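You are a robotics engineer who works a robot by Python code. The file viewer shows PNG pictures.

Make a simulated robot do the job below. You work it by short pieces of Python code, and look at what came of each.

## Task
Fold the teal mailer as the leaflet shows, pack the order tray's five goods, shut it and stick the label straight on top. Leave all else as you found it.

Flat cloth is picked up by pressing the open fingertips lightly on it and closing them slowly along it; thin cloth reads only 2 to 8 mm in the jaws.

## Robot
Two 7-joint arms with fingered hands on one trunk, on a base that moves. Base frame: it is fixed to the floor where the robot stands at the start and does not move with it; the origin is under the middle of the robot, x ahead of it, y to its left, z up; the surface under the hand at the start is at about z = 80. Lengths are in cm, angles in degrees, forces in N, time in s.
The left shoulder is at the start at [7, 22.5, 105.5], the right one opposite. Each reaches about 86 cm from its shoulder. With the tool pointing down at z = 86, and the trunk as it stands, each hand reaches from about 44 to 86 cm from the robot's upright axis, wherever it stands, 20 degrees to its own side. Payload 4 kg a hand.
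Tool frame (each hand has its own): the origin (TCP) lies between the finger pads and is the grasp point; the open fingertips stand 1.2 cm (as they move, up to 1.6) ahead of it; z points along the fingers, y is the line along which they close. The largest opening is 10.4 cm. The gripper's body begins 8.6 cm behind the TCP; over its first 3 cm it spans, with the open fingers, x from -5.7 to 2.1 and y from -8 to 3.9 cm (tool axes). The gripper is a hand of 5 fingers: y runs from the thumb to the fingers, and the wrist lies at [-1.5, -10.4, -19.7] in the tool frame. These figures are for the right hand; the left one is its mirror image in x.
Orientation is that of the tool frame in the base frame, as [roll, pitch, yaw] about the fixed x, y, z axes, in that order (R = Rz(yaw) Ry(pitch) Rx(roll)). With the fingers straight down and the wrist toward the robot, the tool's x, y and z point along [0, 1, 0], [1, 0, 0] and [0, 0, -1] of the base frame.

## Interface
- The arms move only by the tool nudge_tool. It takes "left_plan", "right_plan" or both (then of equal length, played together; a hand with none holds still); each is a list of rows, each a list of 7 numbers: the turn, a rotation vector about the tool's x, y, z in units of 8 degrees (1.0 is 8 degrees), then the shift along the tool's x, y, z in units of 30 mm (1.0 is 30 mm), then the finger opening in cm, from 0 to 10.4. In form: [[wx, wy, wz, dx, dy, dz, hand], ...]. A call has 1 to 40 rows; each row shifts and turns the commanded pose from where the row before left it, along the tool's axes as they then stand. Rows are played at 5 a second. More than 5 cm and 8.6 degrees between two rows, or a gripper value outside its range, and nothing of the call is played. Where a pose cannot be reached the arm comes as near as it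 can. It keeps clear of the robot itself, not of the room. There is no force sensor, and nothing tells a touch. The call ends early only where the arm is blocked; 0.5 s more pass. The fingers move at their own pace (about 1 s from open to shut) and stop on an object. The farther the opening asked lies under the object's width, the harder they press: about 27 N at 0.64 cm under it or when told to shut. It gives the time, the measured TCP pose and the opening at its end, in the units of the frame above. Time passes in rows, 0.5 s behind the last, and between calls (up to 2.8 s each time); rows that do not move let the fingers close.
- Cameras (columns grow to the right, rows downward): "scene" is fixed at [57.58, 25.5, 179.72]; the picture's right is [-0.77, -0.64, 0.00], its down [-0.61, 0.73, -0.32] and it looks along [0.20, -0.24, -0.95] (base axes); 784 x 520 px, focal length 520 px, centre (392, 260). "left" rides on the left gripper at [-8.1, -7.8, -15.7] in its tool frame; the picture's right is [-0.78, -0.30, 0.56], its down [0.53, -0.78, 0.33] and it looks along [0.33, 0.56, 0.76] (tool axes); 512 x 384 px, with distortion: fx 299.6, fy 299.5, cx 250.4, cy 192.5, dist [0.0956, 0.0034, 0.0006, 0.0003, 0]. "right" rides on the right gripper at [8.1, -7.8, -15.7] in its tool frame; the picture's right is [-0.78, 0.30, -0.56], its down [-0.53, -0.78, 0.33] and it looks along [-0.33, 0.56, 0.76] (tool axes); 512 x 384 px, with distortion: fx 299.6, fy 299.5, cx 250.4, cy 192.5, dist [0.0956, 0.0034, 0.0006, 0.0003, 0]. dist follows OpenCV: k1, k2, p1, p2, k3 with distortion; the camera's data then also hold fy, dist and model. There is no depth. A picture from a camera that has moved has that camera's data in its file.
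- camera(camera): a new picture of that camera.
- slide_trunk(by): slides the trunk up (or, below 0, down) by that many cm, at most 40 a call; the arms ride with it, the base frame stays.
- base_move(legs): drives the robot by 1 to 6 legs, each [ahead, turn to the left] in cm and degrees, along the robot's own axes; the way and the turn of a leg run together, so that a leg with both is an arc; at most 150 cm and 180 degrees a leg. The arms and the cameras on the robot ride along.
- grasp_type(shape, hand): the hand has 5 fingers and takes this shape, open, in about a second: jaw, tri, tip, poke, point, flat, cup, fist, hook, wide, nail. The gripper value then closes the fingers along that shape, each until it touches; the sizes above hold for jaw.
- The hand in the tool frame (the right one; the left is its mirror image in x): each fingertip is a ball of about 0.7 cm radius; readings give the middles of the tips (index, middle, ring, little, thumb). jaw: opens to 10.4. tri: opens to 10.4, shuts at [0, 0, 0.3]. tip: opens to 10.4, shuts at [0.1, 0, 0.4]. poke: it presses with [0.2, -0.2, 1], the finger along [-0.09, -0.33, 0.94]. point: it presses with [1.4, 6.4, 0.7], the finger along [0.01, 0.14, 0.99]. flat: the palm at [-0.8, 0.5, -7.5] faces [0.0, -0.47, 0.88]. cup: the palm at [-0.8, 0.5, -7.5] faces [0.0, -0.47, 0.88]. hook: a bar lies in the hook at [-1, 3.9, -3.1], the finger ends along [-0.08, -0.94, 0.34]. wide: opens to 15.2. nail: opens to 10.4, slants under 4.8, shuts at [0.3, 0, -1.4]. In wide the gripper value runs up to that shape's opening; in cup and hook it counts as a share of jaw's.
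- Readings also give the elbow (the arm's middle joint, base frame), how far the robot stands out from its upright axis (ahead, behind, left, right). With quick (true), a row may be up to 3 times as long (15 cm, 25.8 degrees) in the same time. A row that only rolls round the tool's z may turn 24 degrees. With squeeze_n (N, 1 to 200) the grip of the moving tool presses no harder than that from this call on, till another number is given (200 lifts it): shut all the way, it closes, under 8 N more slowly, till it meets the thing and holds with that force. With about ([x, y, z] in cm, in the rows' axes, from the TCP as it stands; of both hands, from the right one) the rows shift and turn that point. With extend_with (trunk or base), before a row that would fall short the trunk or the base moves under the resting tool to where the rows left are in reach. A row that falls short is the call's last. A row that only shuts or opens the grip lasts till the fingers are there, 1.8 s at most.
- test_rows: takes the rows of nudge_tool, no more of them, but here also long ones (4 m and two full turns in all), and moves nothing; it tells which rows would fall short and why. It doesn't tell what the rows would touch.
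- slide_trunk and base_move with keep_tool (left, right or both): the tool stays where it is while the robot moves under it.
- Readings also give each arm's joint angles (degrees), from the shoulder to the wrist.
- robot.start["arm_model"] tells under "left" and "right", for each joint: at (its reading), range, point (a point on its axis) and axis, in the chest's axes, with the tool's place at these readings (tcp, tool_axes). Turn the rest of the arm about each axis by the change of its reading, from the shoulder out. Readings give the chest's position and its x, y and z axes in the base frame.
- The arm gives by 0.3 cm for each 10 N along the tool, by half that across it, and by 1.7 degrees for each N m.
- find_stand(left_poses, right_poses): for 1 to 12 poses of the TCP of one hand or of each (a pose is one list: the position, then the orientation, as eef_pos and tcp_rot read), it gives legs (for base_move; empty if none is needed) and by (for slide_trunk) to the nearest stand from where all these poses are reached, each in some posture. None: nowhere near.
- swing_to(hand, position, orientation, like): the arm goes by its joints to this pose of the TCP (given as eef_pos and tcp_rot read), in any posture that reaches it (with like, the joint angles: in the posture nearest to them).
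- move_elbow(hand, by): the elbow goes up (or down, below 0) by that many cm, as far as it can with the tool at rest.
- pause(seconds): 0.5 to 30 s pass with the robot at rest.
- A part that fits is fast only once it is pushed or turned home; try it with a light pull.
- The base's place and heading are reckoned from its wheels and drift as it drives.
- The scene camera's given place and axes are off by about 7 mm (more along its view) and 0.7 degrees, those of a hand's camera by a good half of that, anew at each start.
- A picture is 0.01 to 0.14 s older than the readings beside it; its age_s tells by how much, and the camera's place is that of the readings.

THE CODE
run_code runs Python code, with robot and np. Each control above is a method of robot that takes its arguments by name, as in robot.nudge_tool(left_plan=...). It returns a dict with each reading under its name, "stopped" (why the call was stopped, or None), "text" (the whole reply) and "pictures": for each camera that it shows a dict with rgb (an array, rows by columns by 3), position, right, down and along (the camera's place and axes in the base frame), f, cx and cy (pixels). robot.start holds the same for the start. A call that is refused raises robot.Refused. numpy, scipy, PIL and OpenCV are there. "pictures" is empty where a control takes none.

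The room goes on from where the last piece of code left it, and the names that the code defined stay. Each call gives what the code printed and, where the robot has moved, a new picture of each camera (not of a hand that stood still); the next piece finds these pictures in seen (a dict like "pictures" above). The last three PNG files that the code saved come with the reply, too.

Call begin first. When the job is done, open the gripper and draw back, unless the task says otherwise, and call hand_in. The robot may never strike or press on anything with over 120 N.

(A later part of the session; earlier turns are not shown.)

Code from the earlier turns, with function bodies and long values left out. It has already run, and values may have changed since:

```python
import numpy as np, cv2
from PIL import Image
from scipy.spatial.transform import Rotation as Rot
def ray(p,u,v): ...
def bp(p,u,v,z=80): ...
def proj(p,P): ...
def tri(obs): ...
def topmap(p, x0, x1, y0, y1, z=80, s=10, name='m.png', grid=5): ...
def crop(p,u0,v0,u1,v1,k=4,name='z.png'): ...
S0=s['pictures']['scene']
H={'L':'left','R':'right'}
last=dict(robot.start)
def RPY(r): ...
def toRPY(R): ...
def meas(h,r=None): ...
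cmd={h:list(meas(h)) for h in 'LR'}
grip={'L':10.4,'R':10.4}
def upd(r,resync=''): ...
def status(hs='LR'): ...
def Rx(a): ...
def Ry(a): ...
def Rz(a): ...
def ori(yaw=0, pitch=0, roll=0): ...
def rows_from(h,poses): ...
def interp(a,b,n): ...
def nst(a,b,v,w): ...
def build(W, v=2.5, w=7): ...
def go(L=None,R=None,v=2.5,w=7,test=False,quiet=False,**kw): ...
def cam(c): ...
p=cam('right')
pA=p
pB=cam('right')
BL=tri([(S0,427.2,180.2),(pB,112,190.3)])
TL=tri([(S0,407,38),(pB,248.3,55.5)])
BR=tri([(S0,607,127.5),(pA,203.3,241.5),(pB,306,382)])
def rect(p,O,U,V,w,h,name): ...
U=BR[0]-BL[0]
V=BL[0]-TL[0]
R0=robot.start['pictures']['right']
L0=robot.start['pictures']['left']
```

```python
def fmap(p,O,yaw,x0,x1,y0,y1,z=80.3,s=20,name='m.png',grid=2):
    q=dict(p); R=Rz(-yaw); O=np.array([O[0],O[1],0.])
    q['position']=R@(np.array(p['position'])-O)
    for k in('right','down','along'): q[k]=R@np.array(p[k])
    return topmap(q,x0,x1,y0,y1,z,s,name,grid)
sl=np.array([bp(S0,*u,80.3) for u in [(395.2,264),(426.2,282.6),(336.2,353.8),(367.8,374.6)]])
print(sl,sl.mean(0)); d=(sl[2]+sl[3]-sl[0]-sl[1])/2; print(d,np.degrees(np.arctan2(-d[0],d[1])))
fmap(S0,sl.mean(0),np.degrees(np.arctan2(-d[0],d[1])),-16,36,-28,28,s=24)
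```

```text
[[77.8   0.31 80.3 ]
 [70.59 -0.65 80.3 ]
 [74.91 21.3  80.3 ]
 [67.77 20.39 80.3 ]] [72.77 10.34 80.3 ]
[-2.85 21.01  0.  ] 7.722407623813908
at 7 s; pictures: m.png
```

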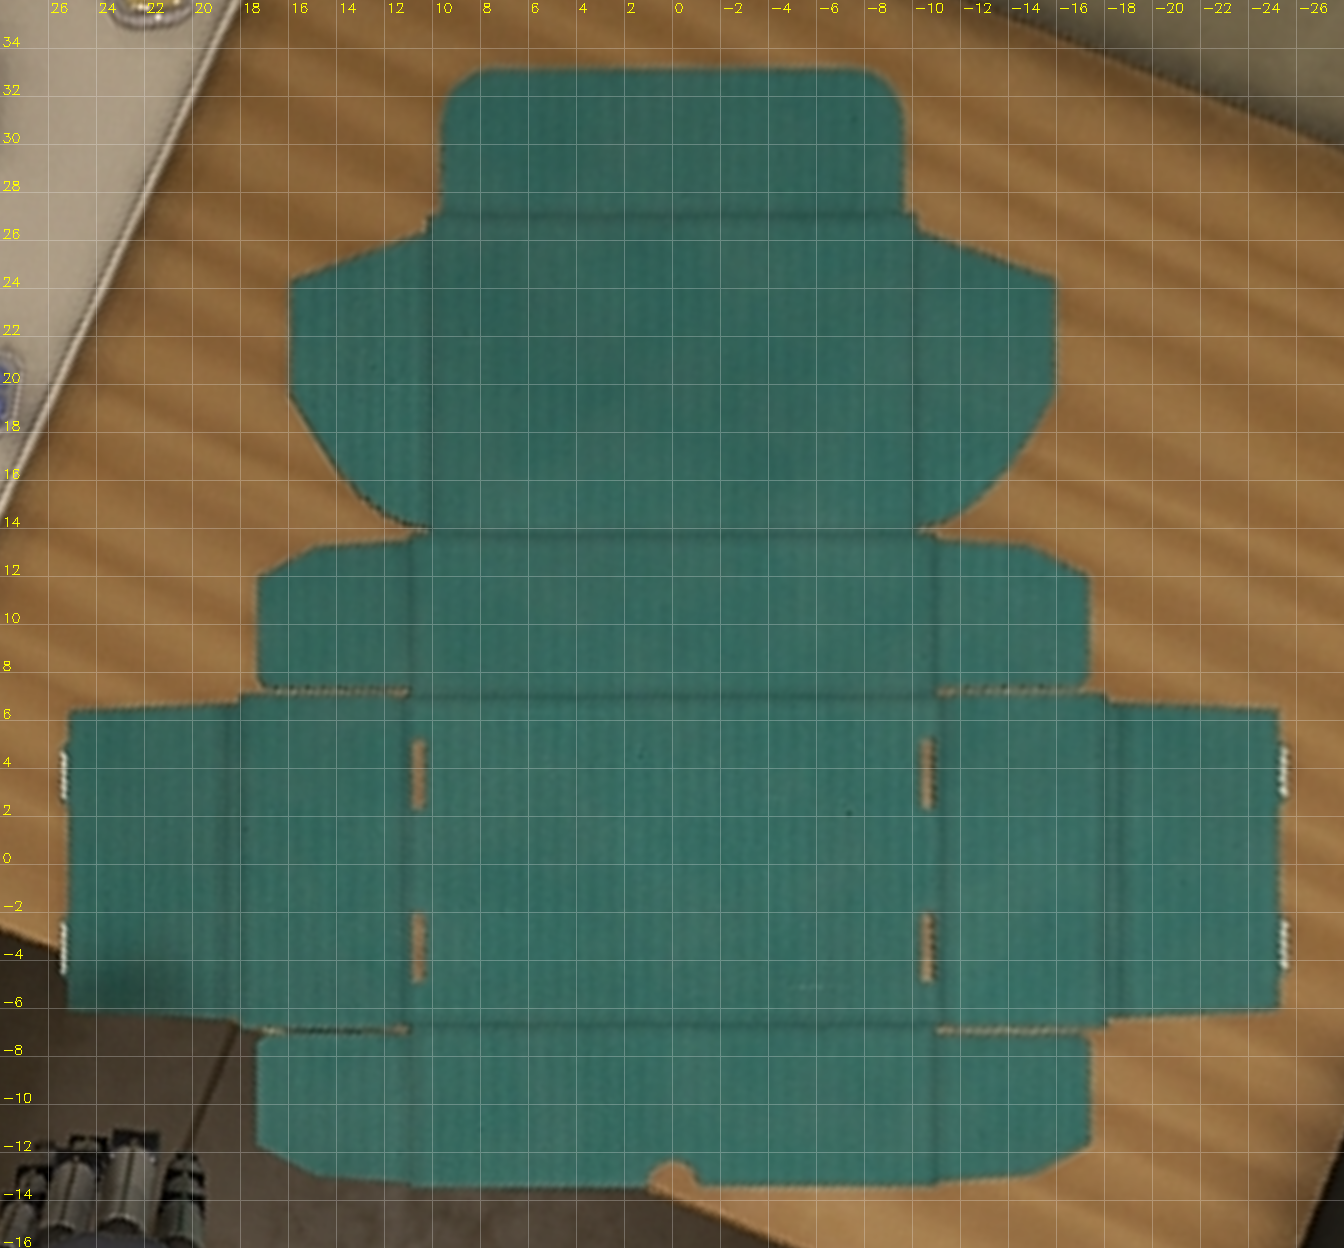

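```python
go(R=([50,-22,112],ori(0,10),10.4),L=([50,26,112],ori(0,10),10.4))
r=upd(robot.base_move(legs=[[0,10],[18,0],[0,-2.3]]),'LR'); print(r['text'])
```

```text
L pos [ 49.96  26.3  111.95] rpy [170.1   0.1  90.1] open 10.37 err [-0.04  0.3  -0.05] 0.2 q [40, 40, -11, 131, 40, -109, 34] elb [25.0, 43.0, 105.0]
R pos [ 50.12 -21.95 111.97] rpy [170.    0.2  90.4] open 10.38 err [ 0.12  0.05 -0.03] 0.4 q [102, 64, -90, 131, 57, -77, 71] elb [23.0, -51.0, 127.0]
clock: 11.3
left_eef_pos: [63.27, 36.46, 112.01]
left_tcp_rot: [170.0, 0.1, 98.4]
left_opening: 10.37
left_shape: jaw
left_fingertips: [[-0.58, 5.81, 0.29], [1.06, 5.85, 0.4], [2.81, 5.94, -0.02], [4.34, 5.74, -1.86], [0.0, -5.84, 0.19]]
left_joint angles: [40.0, 39.8, -10.6, 130.9, 39.5, -108.7, 33.9]
left_elbow: [36.43, 49.31, 105.11]
right_eef_pos: [70.25, -11.25, 111.89]
right_tcp_rot: [170.1, 0.2, 98.7]
right_opening: 10.38
right_shape: jaw
right_fingertips: [[0.6, 5.77, 0.28], [-1.12, 5.87, 0.4], [-2.86, 5.93, 0.01], [-4.35, 5.71, -1.96], [-0.03, -5.95, 0.26]]
right_joint angles: [102.1, 64.1, -90.5, 131.5, 57.0, -77.0, 71.0]
right_elbow: [47.76, -44.31, 126.95]
trunk travel left (down, up): [-73.0, 21.0]
robot x, y, heading: [17.55, 3.17, 8.4]
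stands out: [57.3, 27.0, 51.1, 57.6]
chest position: [17.69, 3.27, 123.49]
chest axes: [[0.9896, 0.1438, -0.0005], [-0.1438, 0.9896, 0.0], [0.0005, 0.0, 1.0]]
at 11 s; pictures: scene, right, left
```

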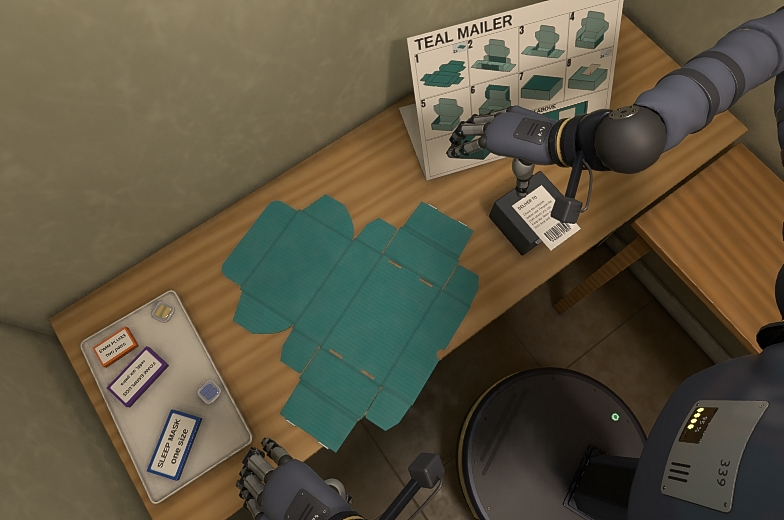

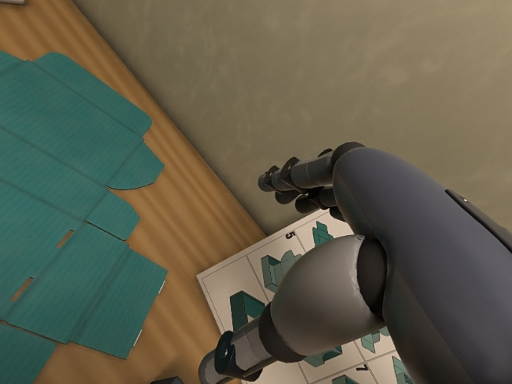

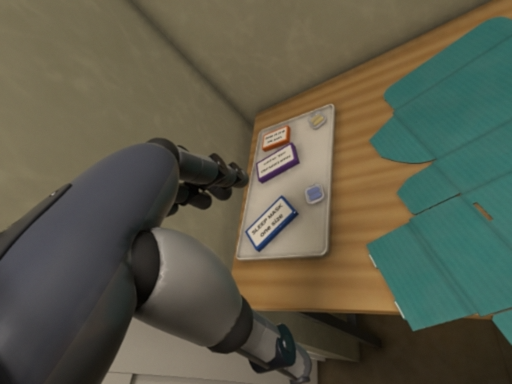

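```python
Rs=ori(35,0,80)
print(Rs)
go(R=([70,12,125],Rs),test=True)
```

```text
[[-0.1   0.82 -0.56]
 [ 0.14  0.57  0.81]
 [ 0.98  0.   -0.17]]
every row is in reach
right fingertips at the last pose, as now bent (base frame): [[74.6, 15.6, 125.6], [74.8, 15.5, 123.9], [75.2, 15.0, 122.3], [76.3, 13.1, 121.2], [65.2, 8.8, 125.1]]
at 11 s; pictures: scene
```

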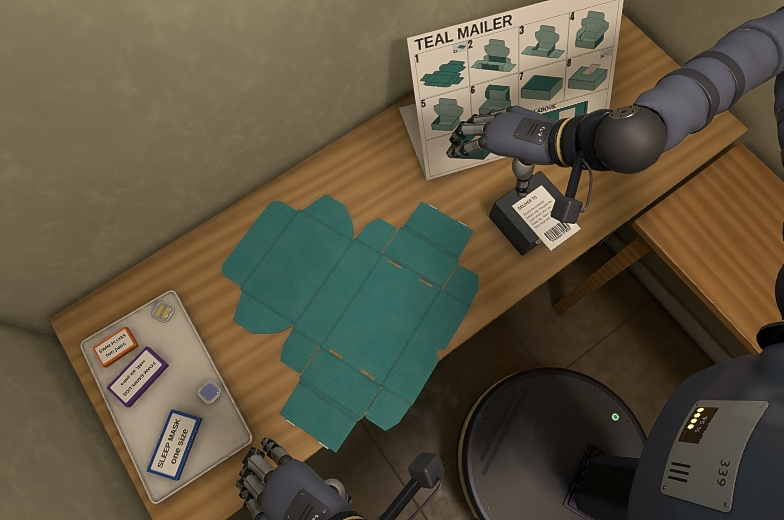

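```python
P=np.array([67,15,130.]); x=S0['position']-P; x/=np.linalg.norm(x)
y=np.array([1,0.1,0.]); y-=x*(x@y); y/=np.linalg.norm(y); Rs=np.stack([x,y,np.cross(x,y)],1)
go(R=(P,Rs))
def toolview(p,h,x=0.5,s=16,y0=-14,y1=14,z0=-16,z1=4):
    c,R=meas(h)
    Y,Z=np.meshgrid(y0+np.arange(int((y1-y0)*s))/s,z0+np.arange(int((z1-z0)*s))/s)
    W=c+np.stack([np.full_like(Y,x),Y,Z],-1)@R.T
    uv=proj(p,W).astype(np.float32)
    im=cv2.remap(np.ascontiguousarray(p['rgb']),uv[...,0],uv[...,1],cv2.INTER_CUBIC)
    im=(255*(im/255.)**0.7).astype(np.uint8)
    ov=im.copy()
    for a in range(y0,y1,2): cv2.line(ov,(int((a-y0)*s),0),(int((a-y0)*s),999),(255,255,255) if a else (255,0,0),1)
    for a in range(z0,z1,2): cv2.line(ov,(0,int((a-z0)*s)),(999,int((a-z0)*s)),(255,255,255) if a else (255,0,0),1)
    im=cv2.addWeighted(ov,0.3,im,0.7,0)
    for t in last[H[h]+'_fingertips']: cv2.circle(im,(int((t[1]-y0)*s),int((t[2]-z0)*s)),2,(255,255,0),-1)
    return im
def shape(h,sh):
    r=upd(robot.grasp_type(shape=sh,hand=H[h])); grip[h]=min(last[H[h]+'_opening'],15.2 if sh=='wide' else 10.4); return r
def setg(h,g,n=1,**kw):
    return go(**{h:[(None,None,g)]*n},quiet=True,**kw)
ims=[]
def snap(t):
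    im=toolview(cam('scene'),'R'); cv2.putText(im,t,(5,20),0,0.7,(255,255,0),2); ims.append(im); print(t,last['right_opening'],last['right_fingertips'])
snap('jaw open'); setg('R',5);snap('jaw5'); setg('R',0); snap('jaw0')
shape('R','nail'); snap('nail open'); setg('R',4); snap('nail4'); setg('R',0); snap('nail0')
for sh in ['poke','point','flat','hook','wide']:
    shape('R',sh); snap(sh)
shape('R','tip'); setg('R',0); snap('tip0')
Image.fromarray(np.vstack([np.hstack(ims[i:i+3]) for i in range(0,12,3)])).save('a.png')
```

```text
R pos [ 67.13  14.95 130.12] rpy [145.9 -74.3 130.7] open 10.38 err [ 0.13 -0.05  0.12] 0.4 q [83, 42, -66, 122, 43, -37, 125] elb [56.0, -35.0, 121.0]
jaw open 10.38 [[0.6, 5.77, 0.28], [-1.12, 5.87, 0.4], [-2.86, 5.93, 0.01], [-4.35, 5.71, -1.96], [-0.03, -5.95, 0.26]]
jaw5 4.9 [[0.64, 3.24, 0.42], [-1.01, 3.16, 0.4], [-2.66, 3.3, 0.09], [-4.24, 3.48, -1.14], [0.05, -3.23, 0.22]]
jaw0 0.01 [[0.64, 0.42, 0.37], [-1.08, 0.38, 0.46], [-2.7, 0.41, 0.07], [-4.24, 0.5, -1.17], [-0.01, -0.57, 0.29]]
nail open 9.56 [[0.0, 5.53, 0.29], [-0.73, -0.61, -4.38], [-2.48, -0.75, -5.24], [-3.65, -0.95, -5.75], [-0.08, -5.62, 0.3]]
nail4 4.08 [[0.06, 2.68, -1.37], [-0.95, -0.46, -4.75], [-2.42, -0.73, -5.63], [-3.52, -0.8, -6.11], [0.03, -2.74, -1.55]]
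nail0 0.0 [[0.48, 0.54, -1.33], [-0.89, -0.4, -4.75], [-2.6, -0.69, -5.54], [-3.64, -0.96, -6.26], [0.2, -0.8, -1.52]]
poke 0.0 [[0.16, 0.47, 0.37], [-0.83, -0.32, -4.2], [-2.5, -0.62, -5.31], [-3.85, -0.85, -5.59], [1.16, 0.11, -3.76]]
point 0.0 [[1.41, 6.36, -0.12], [-1.07, -0.76, -5.27], [-2.47, -1.07, -5.58], [-3.93, -1.16, -6.22], [1.79, 3.26, -2.77]]
flat 9.61 [[1.1, 9.28, -2.15], [-1.14, 9.91, -1.3], [-3.16, 9.12, -1.6], [-5.58, 6.72, -2.74], [4.17, 5.55, -4.67]]
hook 4.0 [[0.84, 3.43, -1.63], [-0.89, 3.86, -0.92], [-2.97, 3.38, -1.42], [-4.82, 2.64, -2.78], [4.89, 5.04, -4.31]]
wide 12.74 [[0.64, 8.07, -1.47], [-1.16, 7.96, -1.22], [-2.72, 7.71, -1.43], [-4.63, 7.49, -3.39], [0.74, -7.84, -1.01]]
tip0 0.0 [[0.2, 0.35, 0.41], [-0.9, -0.48, -4.67], [-2.57, -0.73, -5.56], [-3.63, -0.88, -6.32], [-0.01, -1.21, 0.34]]
at 36 s; pictures: scene, right, a.png
```

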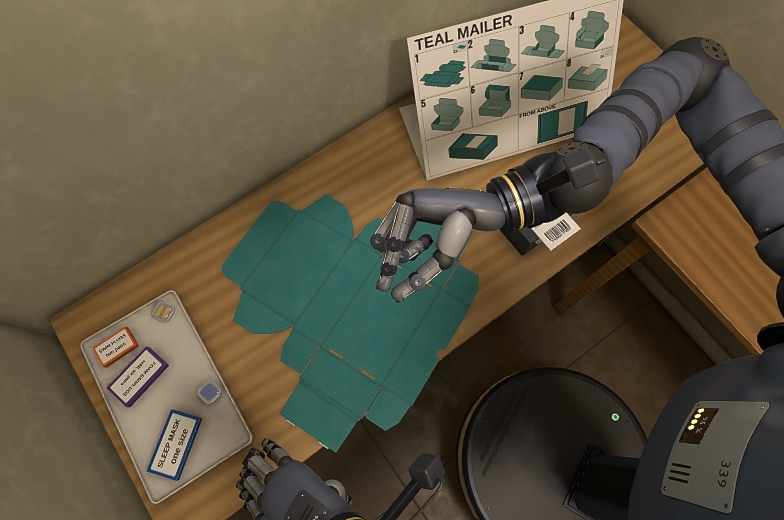

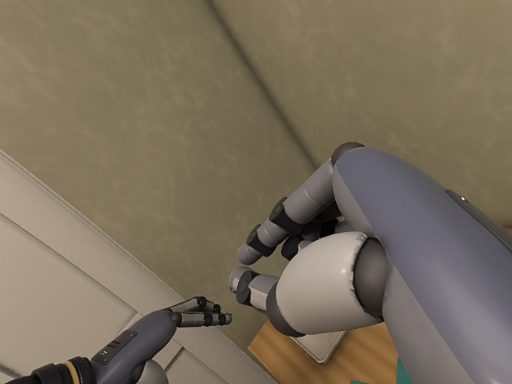

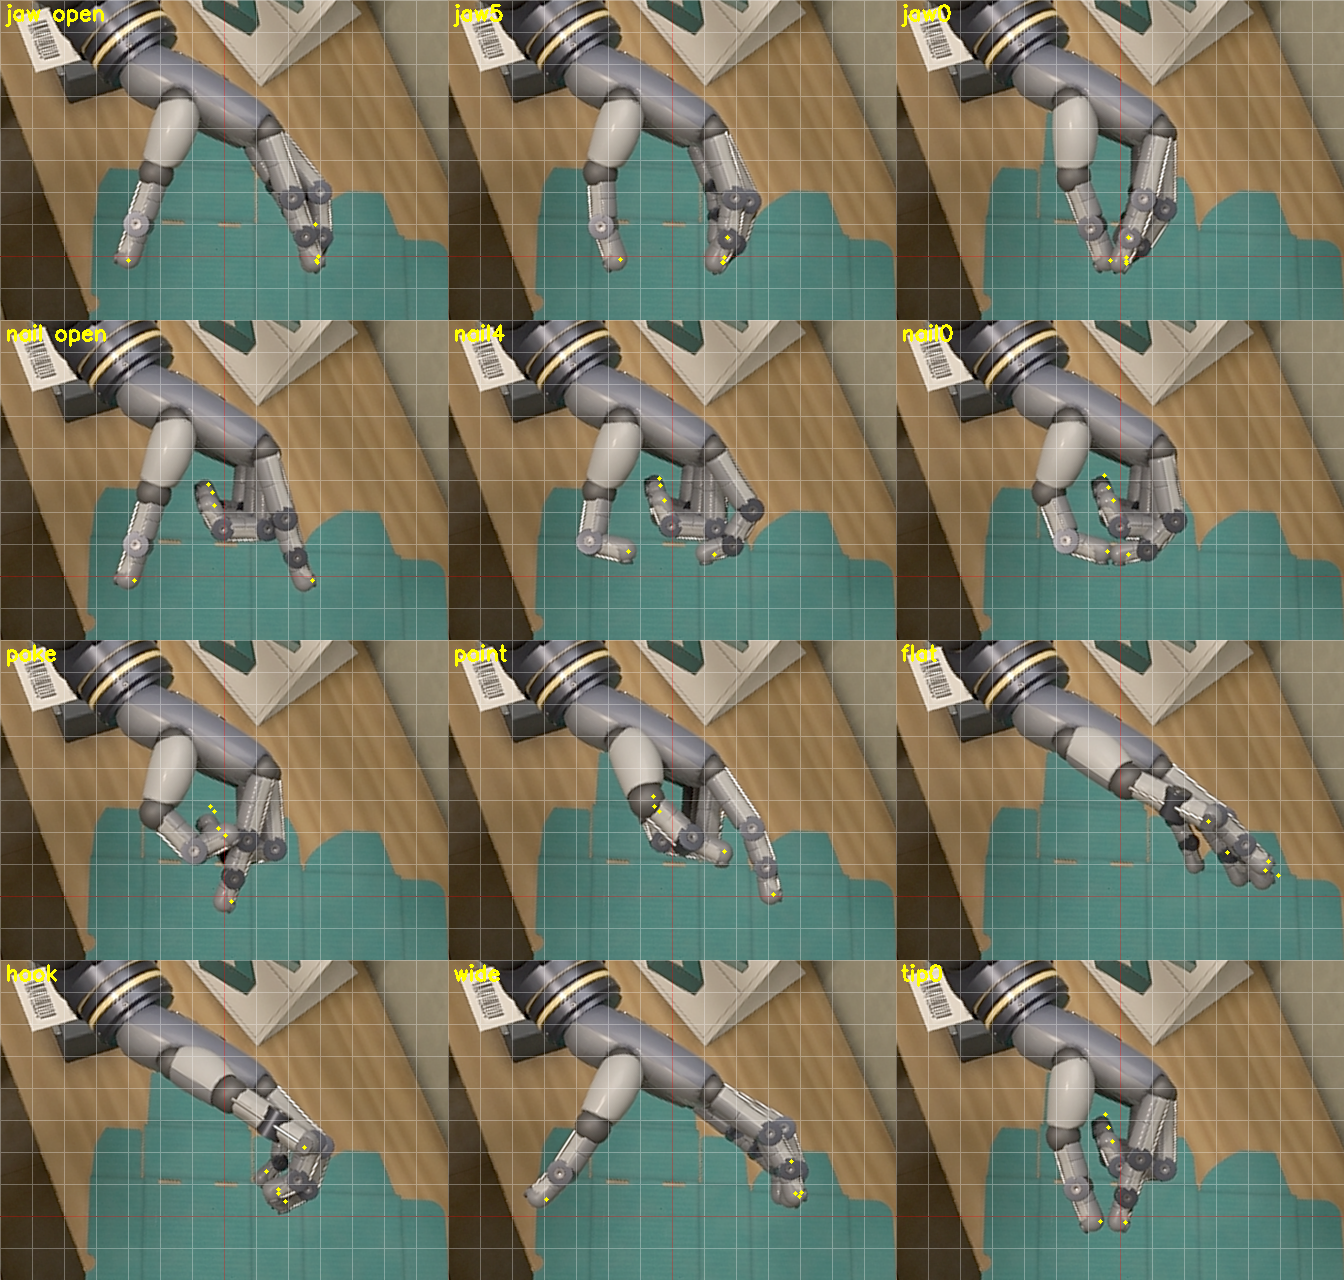

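```python
shape('R','jaw'); 
cal=[]
def shot(h):
    p=cam(H[h]); c,R=meas(h); return dict(p=p,h=h,c=c,R=R)
go(R=([68,0,108],ori(20,0),10.4))
for P,R in [([72,0,100],ori(8,0)),([70,10,98],ori(50,0)),([76,14,104],ori(80,5)),([72,-4,94],ori(0,20)),([74,-2,110],ori(20,10,-15))]:
    go(R=(P,R)); cal.append(shot('R'))
go(R=([62,-18,108],ori(10,10)))
for P,R in [([70,22,100],ori(8,0)),([70,12,98],ori(-35,0)),([76,8,104],ori(-62,5)),([68,26,94],ori(15,20)),([72,24,110],ori(-5,10,15))]:
    go(L=(P,R)); cal.append(shot('L'))
go(L=([52,34,108],ori(8,10)))
S1=cam('scene')
Image.fromarray(np.vstack([np.hstack([cv2.resize(c['p']['rgb'],None,fx=.6,fy=.6) for c in cal[i:i+5]]) for i in (0,5)])).save('a.png')
```

```text
R pos [ 68.09  -0.05 108.07] rpy [180.    0.  110.1] open 9.81 err [ 0.09 -0.05  0.07] 0.1 q [104, 44, -97, 124, 64, -73, 73] elb [55.0, -36.0, 130.0]
R pos [72.17  0.2  99.93] rpy [179.8   0.1  97.6] open 9.81 err [ 0.17  0.2  -0.07] 0.5 q [94, 38, -103, 116, 51, -74, 86] elb [58.0, -33.0, 126.0]
R pos [70.18  9.94 98.14] rpy [179.7   0.2 139.8] open 9.81 err [ 0.18 -0.06  0.14] 0.4 q [95, 31, -105, 107, 63, -48, 47] elb [59.0, -29.0, 125.0]
R pos [ 76.2   13.91 104.11] rpy [175.    0.2 169.9] open 9.81 err [ 0.2  -0.09  0.11] 0.2 q [91, 24, -93, 80, 106, -48, -22] elb [60.0, -25.0, 124.0]
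R pos [72.04 -4.   93.96] rpy [160.   -0.1  89.9] open 9.81 err [ 0.04  0.   -0.04] 0.1 q [72, 44, -100, 124, 9, -85, 100] elb [54.0, -36.0, 116.0]
R pos [ 74.2   -1.95 110.  ] rpy [170.   15.1 110. ] open 9.81 err [0.2  0.05 0.  ] 0.1 q [96, 42, -90, 120, 48, -83, 62] elb [56.0, -35.0, 127.0]
R pos [ 64.94 -14.25 108.49] rpy [169.8   3.3 102.3] open 9.81 err [2.94 3.75 0.49] 4.0 q [91, 75, -85, 144, 50, -76, 68] elb [43.0, -48.0, 124.0]
L pos [ 70.    21.89 100.14] rpy [-180.    -0.1   98.1] open 10.37 err [ 0.   -0.11  0.14] 0.1 q [45, 23, -41, 114, 24, -103, 47] elb [43.0, 42.0, 103.0]
L pos [70.06 12.03 98.03] rpy [-179.8   -0.1   55. ] open 10.37 err [0.06 0.03 0.03] 0.2 q [48, 20, -47, 105, 44, -84, 14] elb [44.0, 40.0, 103.0]
L pos [ 75.91   7.94 103.91] rpy [175.1   0.2  27.8] open 10.37 err [-0.09 -0.06 -0.09] 0.3 q [61, 12, -44, 82, 66, -80, -20] elb [49.0, 36.0, 109.0]
L pos [67.76 26.19 94.05] rpy [159.9   0.2 105. ] open 10.37 err [-0.24  0.19  0.05] 0.2 q [20, 28, -38, 124, -8, -83, 51] elb [31.0, 42.0, 96.0]
L pos [ 71.83  23.91 109.88] rpy [170.4 -14.9  85. ] open 10.37 err [-0.17 -0.09 -0.12] 0.4 q [52, 20, -36, 117, 19, -107, 23] elb [46.0, 40.0, 105.0]
L pos [ 58.41  30.88 108.91] rpy [169.8  -4.6  94.1] open 10.37 err [ 6.41 -3.12  0.91] 6.0 q [40, 45, -24, 144, 38, -109, 45] elb [34.0, 52.0, 106.0]
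at 66 s; pictures: scene, right, left, a.png
```

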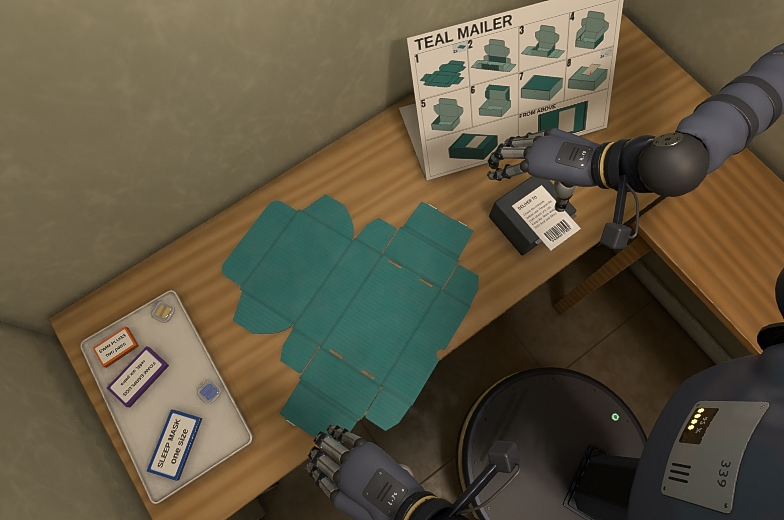

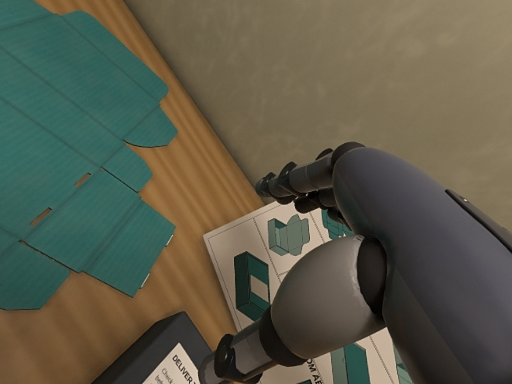

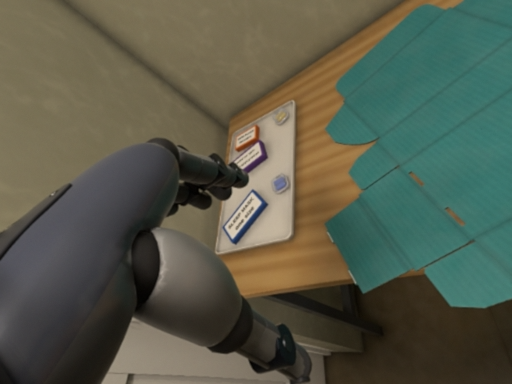

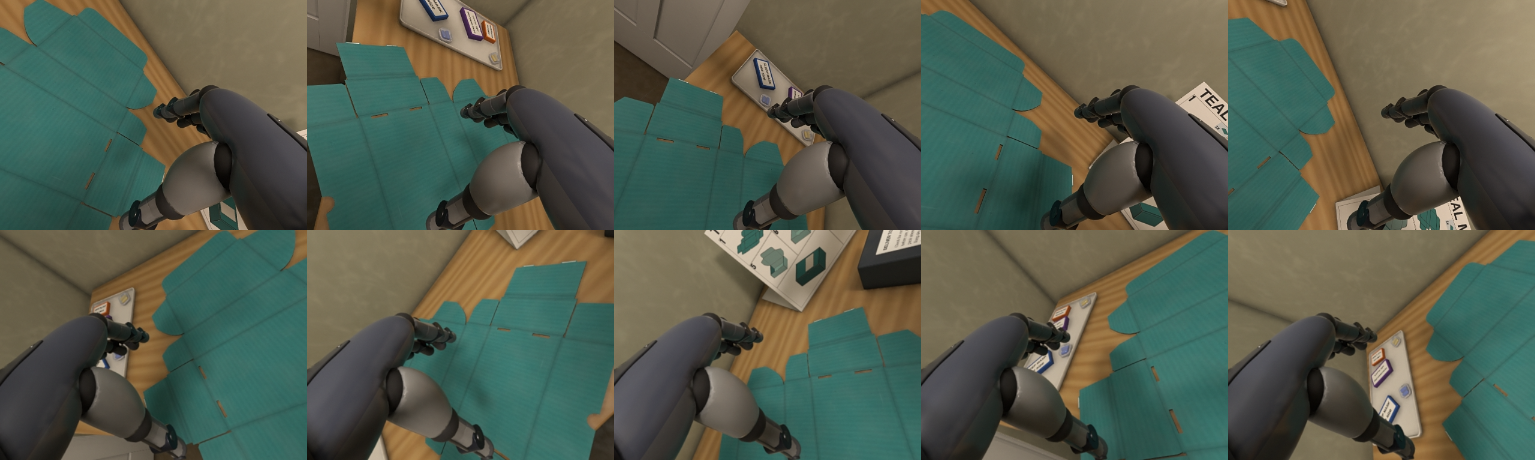

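```python
print(last['text'][:600])
status()
for h in 'LR': cmd[h]=list(meas(h))
r=go(L=(cmd['L'][0]+[4,0,-4],),R=(cmd['R'][0]+[4,0,-4],))
from scipy.optimize import least_squares
from scipy.ndimage import map_coordinates, gaussian_filter
# straight outline segments of the flat blank (blank frame, +y half), card on the inside
half=[((-13.55,1.5),(-13.55,10.5)),((-13.45,11.3),(-13.15,14.5)),((-11.6,17.3),(-7.6,17.3)),((-6.6,18.8),(-6.3,24.9)),((-6.0,25.2),(-5.0,25.2)),((-2,25.2),(2,25.2)),((5,25.2),(6,25.2)),((6.3,24.9),(6.55,18.8)),
((7.6,17.3),(11.6,17.3)),((13.1,14.5),(13.35,11.6)),((19.8,15.95),(23.8,15.95)),((24.4,15.4),(26.0,10.7)),((27.4,9.6),(30.8,9.6)),((33.0,7.5),(33.0,0.2))]
segs=half+[((b[0],-b[1]),(a[0],-a[1])) for a,b in half]
def teal(rgb):
    f=rgb.astype(float)+5; return (f[...,1]-f[...,0])/(f[...,1]+f[...,0])
def fixcam(p,e):
    # e: rotvec (deg) and shift in the camera's own axes
    q=dict(p); M=np.stack([p['right'],p['down'],p['along']],1); U,_,Vt=np.linalg.svd(M); M=U@Vt
    q['position']=np.array(p['position'])+M@e[3:]; M=M@Rot.from_rotvec(np.radians(e[:3])).as_matrix()
    q['right'],q['down'],q['along']=M.T; return q
def B2W(b,P):
    P=np.asarray(P,float); return P@Rz(b[2]).T+[b[0],b[1],b[3]]
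def edges(p,b,rng=1.0):
    T=gaussian_filter(teal(p['rgb']),0.6); out=[]
    for si,(a,c) in enumerate(segs):
        a=np.array(a+(0,));c=np.array(c+(0,));d=c-a;Ln=np.linalg.norm(d);d=d/Ln;n=np.array([-d[1],d[0],0])
        for t in np.linspace(0.1,0.9,max(2,int(Ln))):
            ss=np.linspace(-rng,rng,81); uv=proj(p,B2W(b,a+d*Ln*t+ss[:,None]*n))
            if uv.min()<2 or uv[:,0].max()>T.shape[1]-3 or uv[:,1].max()>T.shape[0]-3: continue
            v=map_coordinates(T,[uv[:,1],uv[:,0]],order=1)
            if v[:6].mean()<0.2 or v[-6:].mean()>-0.09: continue
            m=(v[:6].mean()+v[-6:].mean())/2; i=np.argmax(v<m); f=(v[i-1]-m)/(v[i-1]-v[i])
            out.append((si,*(uv[i-1]+f*(uv[i]-uv[i-1]))))
    return np.array(out)
b0=np.array([72.97,10.37,7.7,80.3])
obs=[(c['p'],c['h']) for c in cal]+[(S0,'S')]
E={k:np.zeros(6) for k in 'LRS'}
def rays(p,uv):
    if 'dist' in p:
        K=np.array([[p['f'],0,p['cx']],[0,p['fy'],p['cy']],[0,0,1]]); xy=cv2.undistortPoints(uv.reshape(-1,1,2).astype(float),K,np.array(p['dist'],float))[:,0]
    else: xy=(uv-[p['cx'],p['cy']])/p['f']
    return xy
SA=np.array([s_[0] for s_ in segs]);SB=np.array([s_[1] for s_ in segs]);SD=(SB-SA)/np.linalg.norm(SB-SA,axis=1)[:,None];SN=np.stack([-SD[:,1],SD[:,0]],1)
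b=b0.copy(); off=np.zeros(len(half))
for it in range(3):
    D=[(p,h,edges(fixcam(p,E[h]),b,1.3 if it==0 else 0.6)) for p,h in obs]
    D=[(p,h,e[:,0].astype(int),rays(p,e[:,1:])) for p,h,e in D]
    def res(x):
        bb=x[:4];EE={'L':x[4:10],'R':x[10:16],'S':x[16:22]};o=np.r_[x[22:],x[22:]];r=[]
        for p,h,si,xy in D:
            q=fixcam(p,EE[h]); d=q['along']+xy[:,:1]*q['right']+xy[:,1:]*q['down']; W=q['position']+d*((bb[3]-q['position'][2])/d[:,2])[:,None]
            Pb=((W-[bb[0],bb[1],0])@Rz(bb[2]))[:,:2]; r.append((((Pb-SA[si])*SN[si]).sum(1)-o[si])/0.1)
        return np.concatenate(r+[x[4:16]/np.array([.3,.3,.3,.25,.25,.25]*2),x[16:22]/np.array([.8,.8,.8,1,1,1]),x[22:]/0.1])
    sol=least_squares(res,np.r_[b,E['L'],E['R'],E['S'],off],loss='soft_l1'); x=sol.x
    b=x[:4];E={'L':x[4:10],'R':x[10:16],'S':x[16:22]};off=x[22:]
    print(b,E,off,np.std(sol.fun)*0.1,[len(d[2]) for d in D])
```

```text
clock: 65.8
left_eef_pos: [58.41, 30.88, 108.91]
left_tcp_rot: [169.8, -4.6, 94.1]
left_opening: 10.37
left_shape: jaw
left_fingertips: [[-0.58, 5.81, 0.29], [1.06, 5.85, 0.4], [2.81, 5.94, -0.02], [4.34, 5.74, -1.86], [0.0, -5.84, 0.19]]
left_joint angles: [39.8, 44.9, -24.2, 143.9, 38.2, -109.1, 45.4]
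left_elbow: [34.2, 51.55, 106.41]
left hand out of reach, approached as far as the arm can: row 7 (row 7: joint 4 at its end (1 is at the shoulder); short by 2.4 cm and 2.0 degrees)
right_eef_pos: [64.81, -14.36, 108.42]
right_tcp_rot: [169.9, 3.2, 102.2]
right_opening: 9.81
right_shape: jaw
ri
L pos [ 58.41  30.88 108.91] rpy [169.8  -4.6  94.1] open 10.37 err [ 6.41 -3.12  0.91] 6.0 q [40, 45, -24, 144, 38, -109, 45] elb [34.0, 52.0, 106.0]
R pos [ 64.81 -14.36 108.42] rpy [169.9   3.2 102.2] open 9.81 err [2.81 3.64 0.42] 3.9 q [94, 75, -87, 144, 51, -76, 68] elb [43.0, -48.0, 124.0]
L pos [ 62.36  30.95 104.62] rpy [169.9  -4.7  94. ] open 10.37 err [-0.05  0.07 -0.29] 0.2 q [38, 46, -32, 136, 31, -98, 45] elb [34.0, 52.0, 106.0]
R pos [ 68.94 -14.22 104.74] rpy [169.9   3.3 102.3] open 9.81 err [0.13 0.14 0.32] 0.1 q [88, 72, -90, 136, 44, -70, 67] elb [44.0, -47.0, 123.0]
[73.47 10.67  7.46 80.07] {'L': array([ 0.02,  0.03,  0.01, -0.03, -0.04,  0.64]), 'R': array([ 0.59, -0.42, -0.11, -0.17, -0.23,  0.93]), 'S': array([-0.05,  0.01,  0.34, -0.54, -0.15, -0.62])} [ 0.11  0.05  0.15  0.08  0.16  0.16  0.17 -0.03  0.13  0.04  0.07  0.16  0.08  0.19] 0.06129811719416203 [46, 34, 31, 40, 49, 31, 39, 42, 39, 49, 95]
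[73.42 10.65  7.44 80.17] {'L': array([ 0.07, -0.01, -0.03, -0.  , -0.02,  0.61]), 'R': array([ 0.66, -0.38, -0.08, -0.19, -0.16,  0.92]), 'S': array([-0.06,  0.19,  0.33, -0.83, -0.18, -0.55])} [ 0.09  0.02  0.11  0.04  0.11  0.1   0.08 -0.02  0.08  0.02  0.04  0.09  0.06  0.07] 0.05071889692371451 [34, 38, 39, 28, 37, 24, 44, 39, 22, 32, 95]
[73.45 10.65  7.42 80.1 ] {'L': array([ 0.11, -0.01, -0.03,  0.02,  0.01,  0.62]), 'R': array([ 0.62, -0.38, -0.07, -0.2 , -0.17,  0.93]), 'S': array([-0.04,  0.22,  0.35, -0.9 , -0.13, -0.56])} [ 0.1   0.03  0.12  0.05  0.14  0.13  0.11 -0.02  0.1   0.03  0.06  0.11  0.07  0.11] 0.05015846404533786 [41, 36, 39, 40, 37, 24, 43, 42, 24, 33, 96]
at 69 s; pictures: scene, right, left
```

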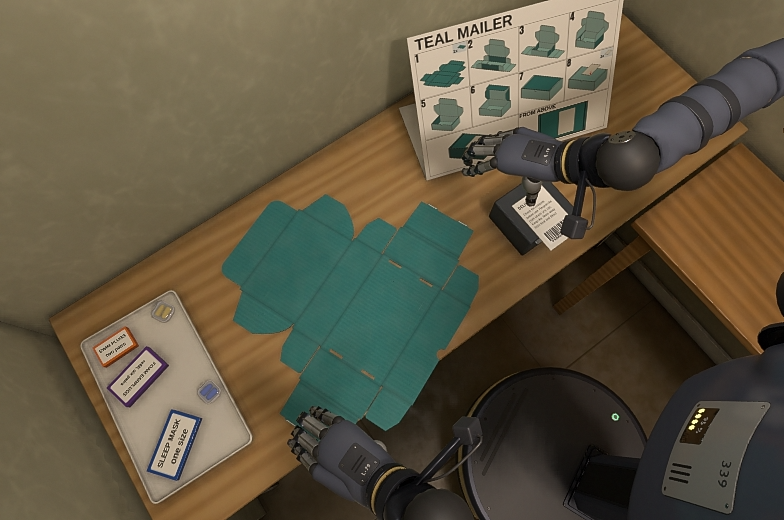

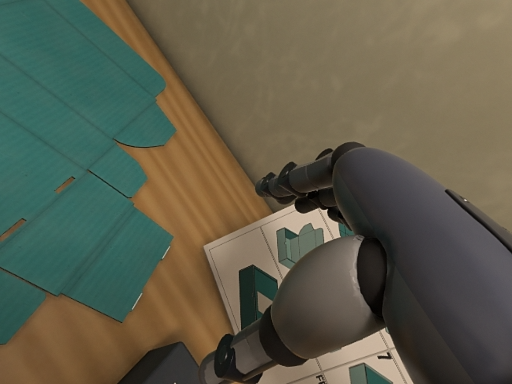

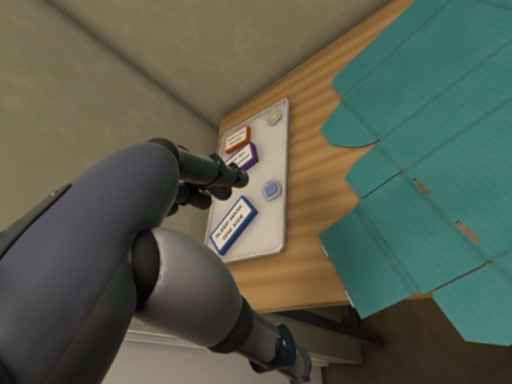

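```python
box=np.array([73.45,10.65,7.42,80.1])
def cam(c):
    p=robot.camera(camera=c)['pictures'][c]; return fixcam(p,E[c[0].upper()])
def go(L=None,R=None,v=2.5,w=7,test=False,quiet=False,**kw):
    W={h:(x if isinstance(x,list) else [x]) for h,x in (('L',L),('R',R)) if x is not None}
    P=build(W,v,w); n=len(next(iter(P.values())))
    if test:
        k=max(1,int(np.ceil(n/39)))
        a={H[h]+'_plan':rows_from(h,P[h][::-1][::k][::-1]) for h in P}
        r=robot.test_rows(**a); print(r['text'].split('\n')[0] if 'every row' in r['text'] else r['text']); return 'every row' in r['text']
    bad=False
    for i in range(0,n,40):
        a={H[h]+'_plan':rows_from(h,P[h][i:i+40]) for h in P}
        r=robot.nudge_tool(**a,**kw)
        for h in P:
            q,Q,g=P[h][i:i+40][-1]; cmd[h]=[q,Q]; grip[h]=g
        upd(r)
        ex=[l for l in r['text'].split('\n') if l.split(':')[0] not in r and l.strip()]
        if ex: print(ex)
        if r.get('stopped') or 'out of reach' in r['text']:
            for h in P: cmd[h]=list(meas(h))
            bad=True; break
    if not quiet or bad: status(''.join(P))
    if bad: raise RuntimeError('move ended early')
    return r
def W(x,y,z=0): return B2W(box,[x,y,z])
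def O(yaw=0,pitch=0,roll=0): return ori(box[2]+yaw,pitch,roll)
def toB(P): return (np.asarray(P)-[box[0],box[1],box[3]])@Rz(box[2])
def tips(h):
    c,R=meas(h); return c+np.array(last[H[h]+'_fingertips'])@R.T
def T4(R=np.eye(3),t=(0,0,0)):
    M=np.eye(4);M[:3,:3]=R;M[:3,3]=t;return M
# panel frames: local x away from the hinge, y along it, z = inner face
def hinge(Tp,x,y,dirn,a): return Tp@T4(Rz(dirn),(x,y,0))@T4(Ry(-a))
ANG=dict(F=0,B=0,lid=0,tuck=0,eFL=0,eFR=0,eBL=0,eBR=0,wL=0,wR=0,oL=0,oR=0,rL=0,rR=0,iL=0,iR=0)
def frames(b=None,A=None):
    b=box if b is None else b; A={**ANG,**(A or {})}
    F={'floor':T4(Rz(b[2]),(b[0],b[1],b[3]))}
    F['F']=hinge(F['floor'],-6.85,0,180,A['F']);F['B']=hinge(F['floor'],6.85,0,0,A['B'])
    F['lid']=hinge(F['B'],6.7,0,0,A['lid']);F['tuck']=hinge(F['lid'],13.4,0,0,A['tuck'])
    for s_,n in((1,'L'),(-1,'R')):
        F['eF'+n]=hinge(F['F'],0,-s_*10.95,-s_*90,A['eF'+n]);F['eB'+n]=hinge(F['B'],0,s_*10.95,s_*90,A['eB'+n])
        F['w'+n]=hinge(F['lid'],0,s_*10.2,s_*90,A['w'+n])
        F['o'+n]=hinge(F['floor'],0,s_*11.25,s_*90,A['o'+n]);F['r'+n]=hinge(F['o'+n],6.8,0,0,A['r'+n]);F['i'+n]=hinge(F['r'+n],0.65,0,0,A['i'+n])
    return F
def rc(l,w,w2=None): w2=w2 or w; return [(0,-w),(l,-w2),(l,w2),(0,w)]
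ear=[(0,.35),(6.4,.35),(6.4,5.0),(3.9,6.3),(0,6.55)];wing=[(0,.4),(1.5,.8),(3,1.9),(5.85,5.9),(5.85,10.8),(0,12.7)]
fl=lambda P:[(a,-b) for a,b in P]
POLY={'floor':[(-6.85,-11.25),(6.85,-11.25),(6.85,11.25),(-6.85,11.25)],'F':rc(6.75,10.95),'B':rc(6.7,10.95),'lid':rc(13.4,10.2),'tuck':[(0,-9.65),(4.5,-9.65),(5.6,-9.2),(6.1,-8),(6.1,8),(5.6,9.2),(4.5,9.65),(0,9.65)],
'eFL':ear,'eFR':fl(ear),'eBL':fl(ear),'eBR':ear,'wL':fl(wing),'wR':wing}
for n in 'LR': POLY['o'+n]=rc(6.8,6.95);POLY['r'+n]=rc(.65,6.6);POLY['i'+n]=rc(6.6,6.6,6.3)
def PP(F,n,x,y,z=0): return (F[n]@[x,y,z,1])[:3]
def overlay(p,name,b=None,A=None,k=3,roi=None,draw=True,pts=()):
    F=frames(b,A); allp=np.concatenate([[PP(F,n,*q) for q in POLY[n]] for n in POLY]); uv=proj(p,allp)
    Hh,Ww=p['rgb'].shape[:2]
    if roi is None: roi=(0,0,Ww,Hh) if 'dist' in p else (max(0,int(uv[:,0].min()-35)),max(0,int(uv[:,1].min()-35)),min(Ww,int(uv[:,0].max()+35)),min(Hh,int(uv[:,1].max()+35)))
    im=cv2.resize(np.ascontiguousarray(p['rgb'][roi[1]:roi[3],roi[0]:roi[2]]),None,fx=k,fy=k,interpolation=cv2.INTER_CUBIC)
    im=(255*(im/255.)**0.75).astype(np.uint8); ov=im.copy()
    f=lambda P:((proj(p,P)-roi[:2]+0.5)*k-0.5)
    if draw:
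        for n in POLY:
            P=np.array([PP(F,n,*q) for q in POLY[n]+POLY[n][:1]]); P=np.concatenate([np.linspace(a,c,8) for a,c in zip(P[:-1],P[1:])])
            u=f(P)
            if np.abs(u).max()<5000: cv2.polylines(ov,[np.round(u*8).astype(np.int32)],False,(255,255,0),1,cv2.LINE_AA,3)
    for P in pts: cv2.circle(ov,tuple(np.round(f(P)).astype(int).tolist()),3,(255,0,0),-1)
    im=cv2.addWeighted(ov,0.6,im,0.4,0)
    if name: Image.fromarray(im).save(name)
    print(name,'roi',roi,'k',k); return im
Rh=O(80,0)
go(R=[(W(2,-8,16),O(40,0),6),(W(2,-4,3),Rh,6)],test=True)
go(R=[(W(2,-8,16),O(40,0),6),(W(2,-4,3),Rh,6)])
for z in [1.8,1.5,1.3,1.1,0.9,0.7]:
    go(R=(W(2,-4,z),),v=0.5,quiet=True); print(z,toB(meas('R')[0]),toB(tips('R'))[:,2],last['right_opening'])
```

```text
every row is in reach
R pos [76.    7.14 83.06] rpy [179.8  -0.1 177.5] open 6.02 err [ 0.05  0.2  -0.04] 0.2 q [68, 25, -90, 67, 104, -46, -50] elb [57.0, -26.0, 112.0]
1.8 [ 2.25 -3.93  1.82] [1.49 1.37 1.83 3.   1.54] 6.02
1.5 [ 2.21 -4.    1.59] [1.26 1.14 1.6  2.77 1.31] 6.02
1.3 [ 2.26 -4.02  1.42] [1.09 0.97 1.43 2.6  1.14] 6.02
1.1 [ 2.31 -3.98  1.38] [1.05 0.94 1.4  2.57 1.1 ] 6.03
0.9 [ 2.3  -4.    1.38] [1.05 0.94 1.4  2.57 1.1 ] 6.03
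0.7 [ 2.17 -3.72  1.41] [1.1  1.21 1.46 2.63 1.21] 5.85
at 79 s; pictures: scene, right
```

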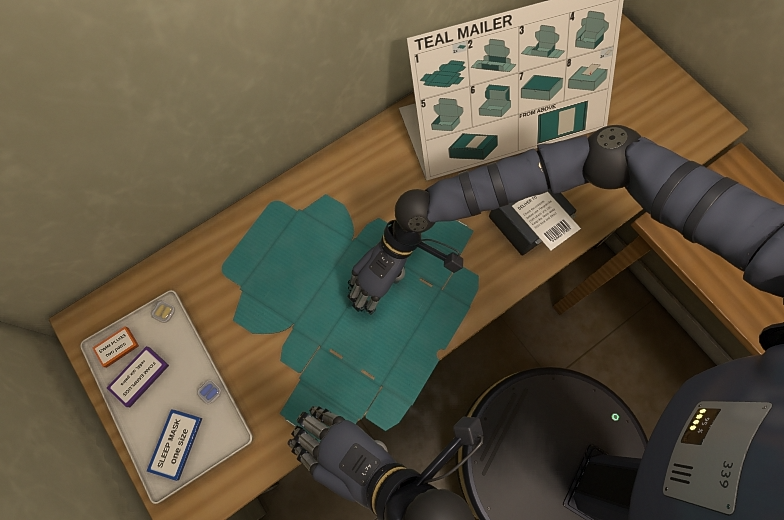

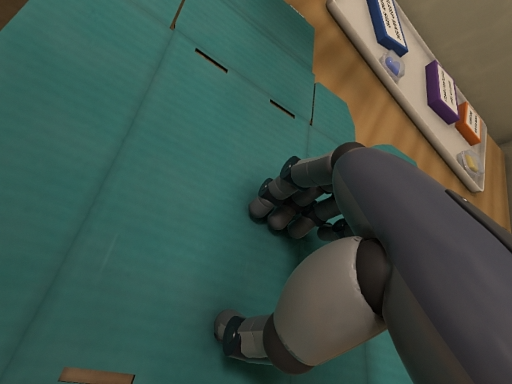

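```python
box[3]=80.25
go(R=(W(2,-4,0.85),))
shape('L','point'); print(last['left_fingertips'])
TIP={'L':np.array([-1.41,6.36,-0.12]),'R':np.array([1.41,6.36,-0.12])}
def at(P,R,t,g=None): return (np.asarray(P,float)-R@np.asarray(t,float),R,g)
Rl=O(-15,50)
path=[at(W(-17,14,10),O(-15,30),TIP['L']),at(W(-16.5,9.5,-1.6),Rl,TIP['L'])]
if go(L=path,test=True): go(L=path)
print(toB(tips('L')))
```

```text
R pos [76.12  7.1  81.54] rpy [179.6   0.1 177.3] open 6.04 err [0.17 0.16 0.44] 0.4 q [66, 24, -90, 65, 104, -45, -52] elb [57.0, -25.0, 111.0]
[[-1.39, 6.58, -0.09], [0.98, -0.76, -5.49], [2.53, -1.01, -5.66], [3.62, -1.1, -5.98], [-1.83, 3.34, -2.7]]
left hand would fall short: row 4, 5, 6, 7, 8, 9, 10 (row 4: joint 4 at its end (1 is at the shoulder); short by 2.4 cm and 2.0 degrees; another posture of the arm reaches the last pose; with extend_with the robot looks for a place from which the rows are in reach)
left fingertips at the last pose, as now bent (base frame): [[56.2, 17.9, 78.6], [47.7, 21.5, 76.4], [47.6, 23.0, 76.4], [47.4, 24.2, 76.6], [52.0, 18.1, 77.8]]
[[ -2.11  19.65  25.53]
 [-10.16  22.17  29.72]
 [-10.34  23.72  29.97]
 [-10.42  24.79  30.36]
 [ -5.79  19.27  27.48]]
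at 81 s; pictures: scene, left
```

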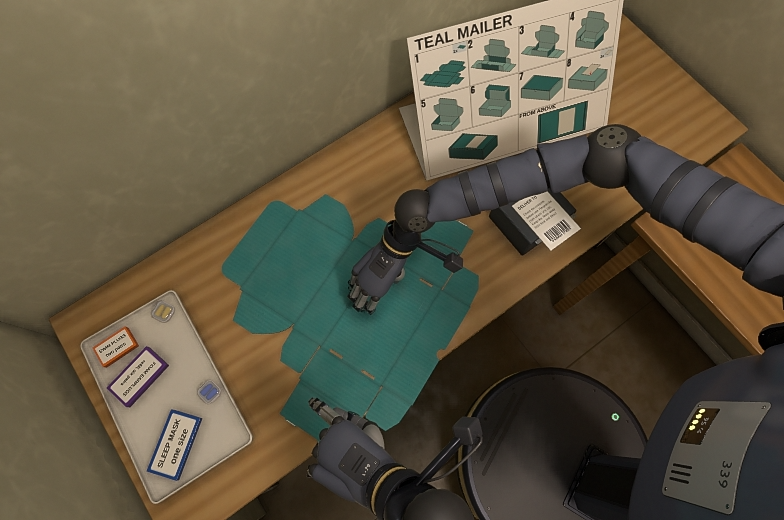

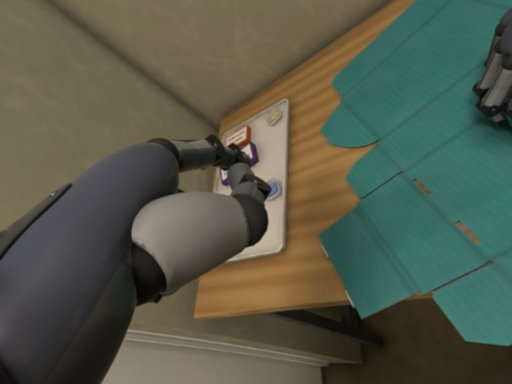

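```python
path=[at(W(-6,16,12),O(-10,20),TIP['L']),at(W(-17,12,5),O(-15,40),TIP['L']),at(W(-16.5,9.5,-1.6),Rl,TIP['L'])]
if go(L=path,test=True): go(L=path)
print(toB(tips('L')))
```

```text
every row is in reach
L pos [52.1  19.82 73.6 ] rpy [129.9  -0.3  81.8] open 0.01 err [ 0.01 -0.04 -0.1 ] 0.7 q [-20, 31, -44, 95, -119, -40, 135] elb [11.0, 41.0, 95.0]
[[-16.44   9.38  -1.81]
 [-24.41  14.15  -3.49]
 [-24.62  15.79  -3.4 ]
 [-24.48  16.89  -3.08]
 [-20.55  10.29  -2.55]]
at 85 s; pictures: scene, right, left
```

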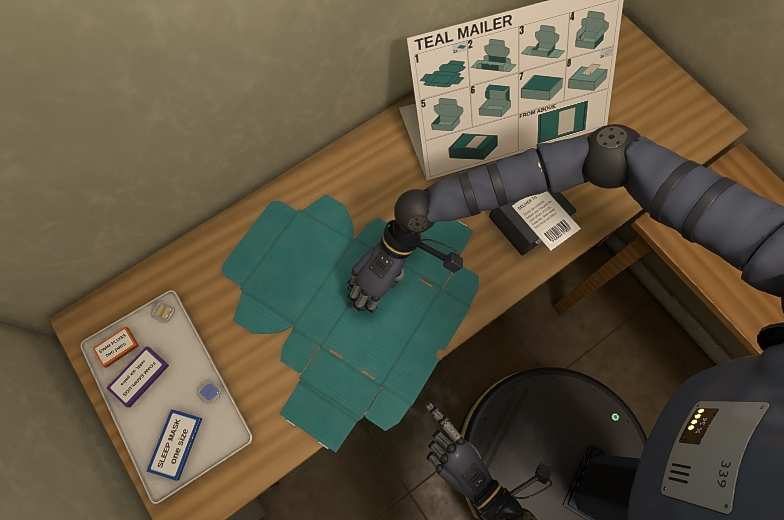

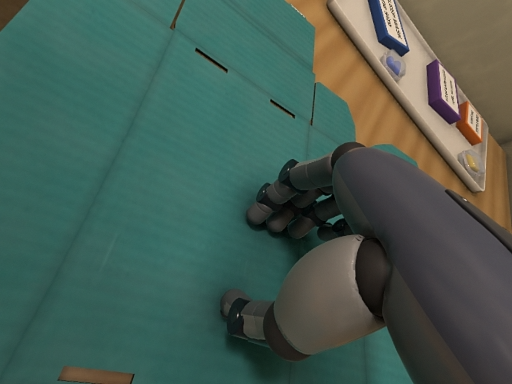

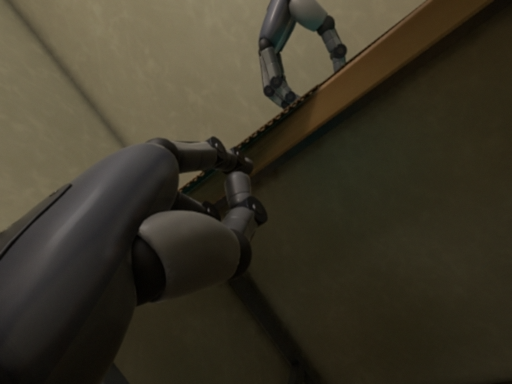

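```python
status('R'); print(last['right_fingertips'])
TIP['L']=np.array([-1.39,6.55,-0.1])
def fp(n,A,r,y,d=-0.9): return PP(frames(A=A),n,r,y,d)
path=[at(W(-12.3,9.3,-1.7),Rl,TIP['L'])]+[at(fp('F',{'F':a},5.3,-9.3+a/30),O(-15,50-a/8),TIP['L']) for a in range(0,61,10)]
go(L=path,v=1.2)
overlay(cam('scene'),'a.png',A={'F':60})
```

```text
R pos [76.13  7.12 81.53] rpy [179.8   0.2 177.5] open 4.92 err [0.18 0.18 0.43] 0.3 q [66, 24, -90, 65, 104, -45, -52] elb [57.0, -25.0, 111.0]
[[0.51, 3.09, 0.4], [-1.16, 3.46, 0.46], [-2.65, 3.86, 0.0], [-4.18, 4.03, -1.17], [0.18, -2.78, 0.36]]
L pos [57.8  18.67 79.54] rpy [137.5   0.1  81.9] open 9.58 err [ 0.02  0.1  -0.35] 0.5 q [-25, 15, -22, 110, -76, -10, 80] elb [8.0, 32.0, 94.0]
a.png roi (185, 158, 507, 486) k 3
at 88 s; pictures: scene, right, left, a.png
```

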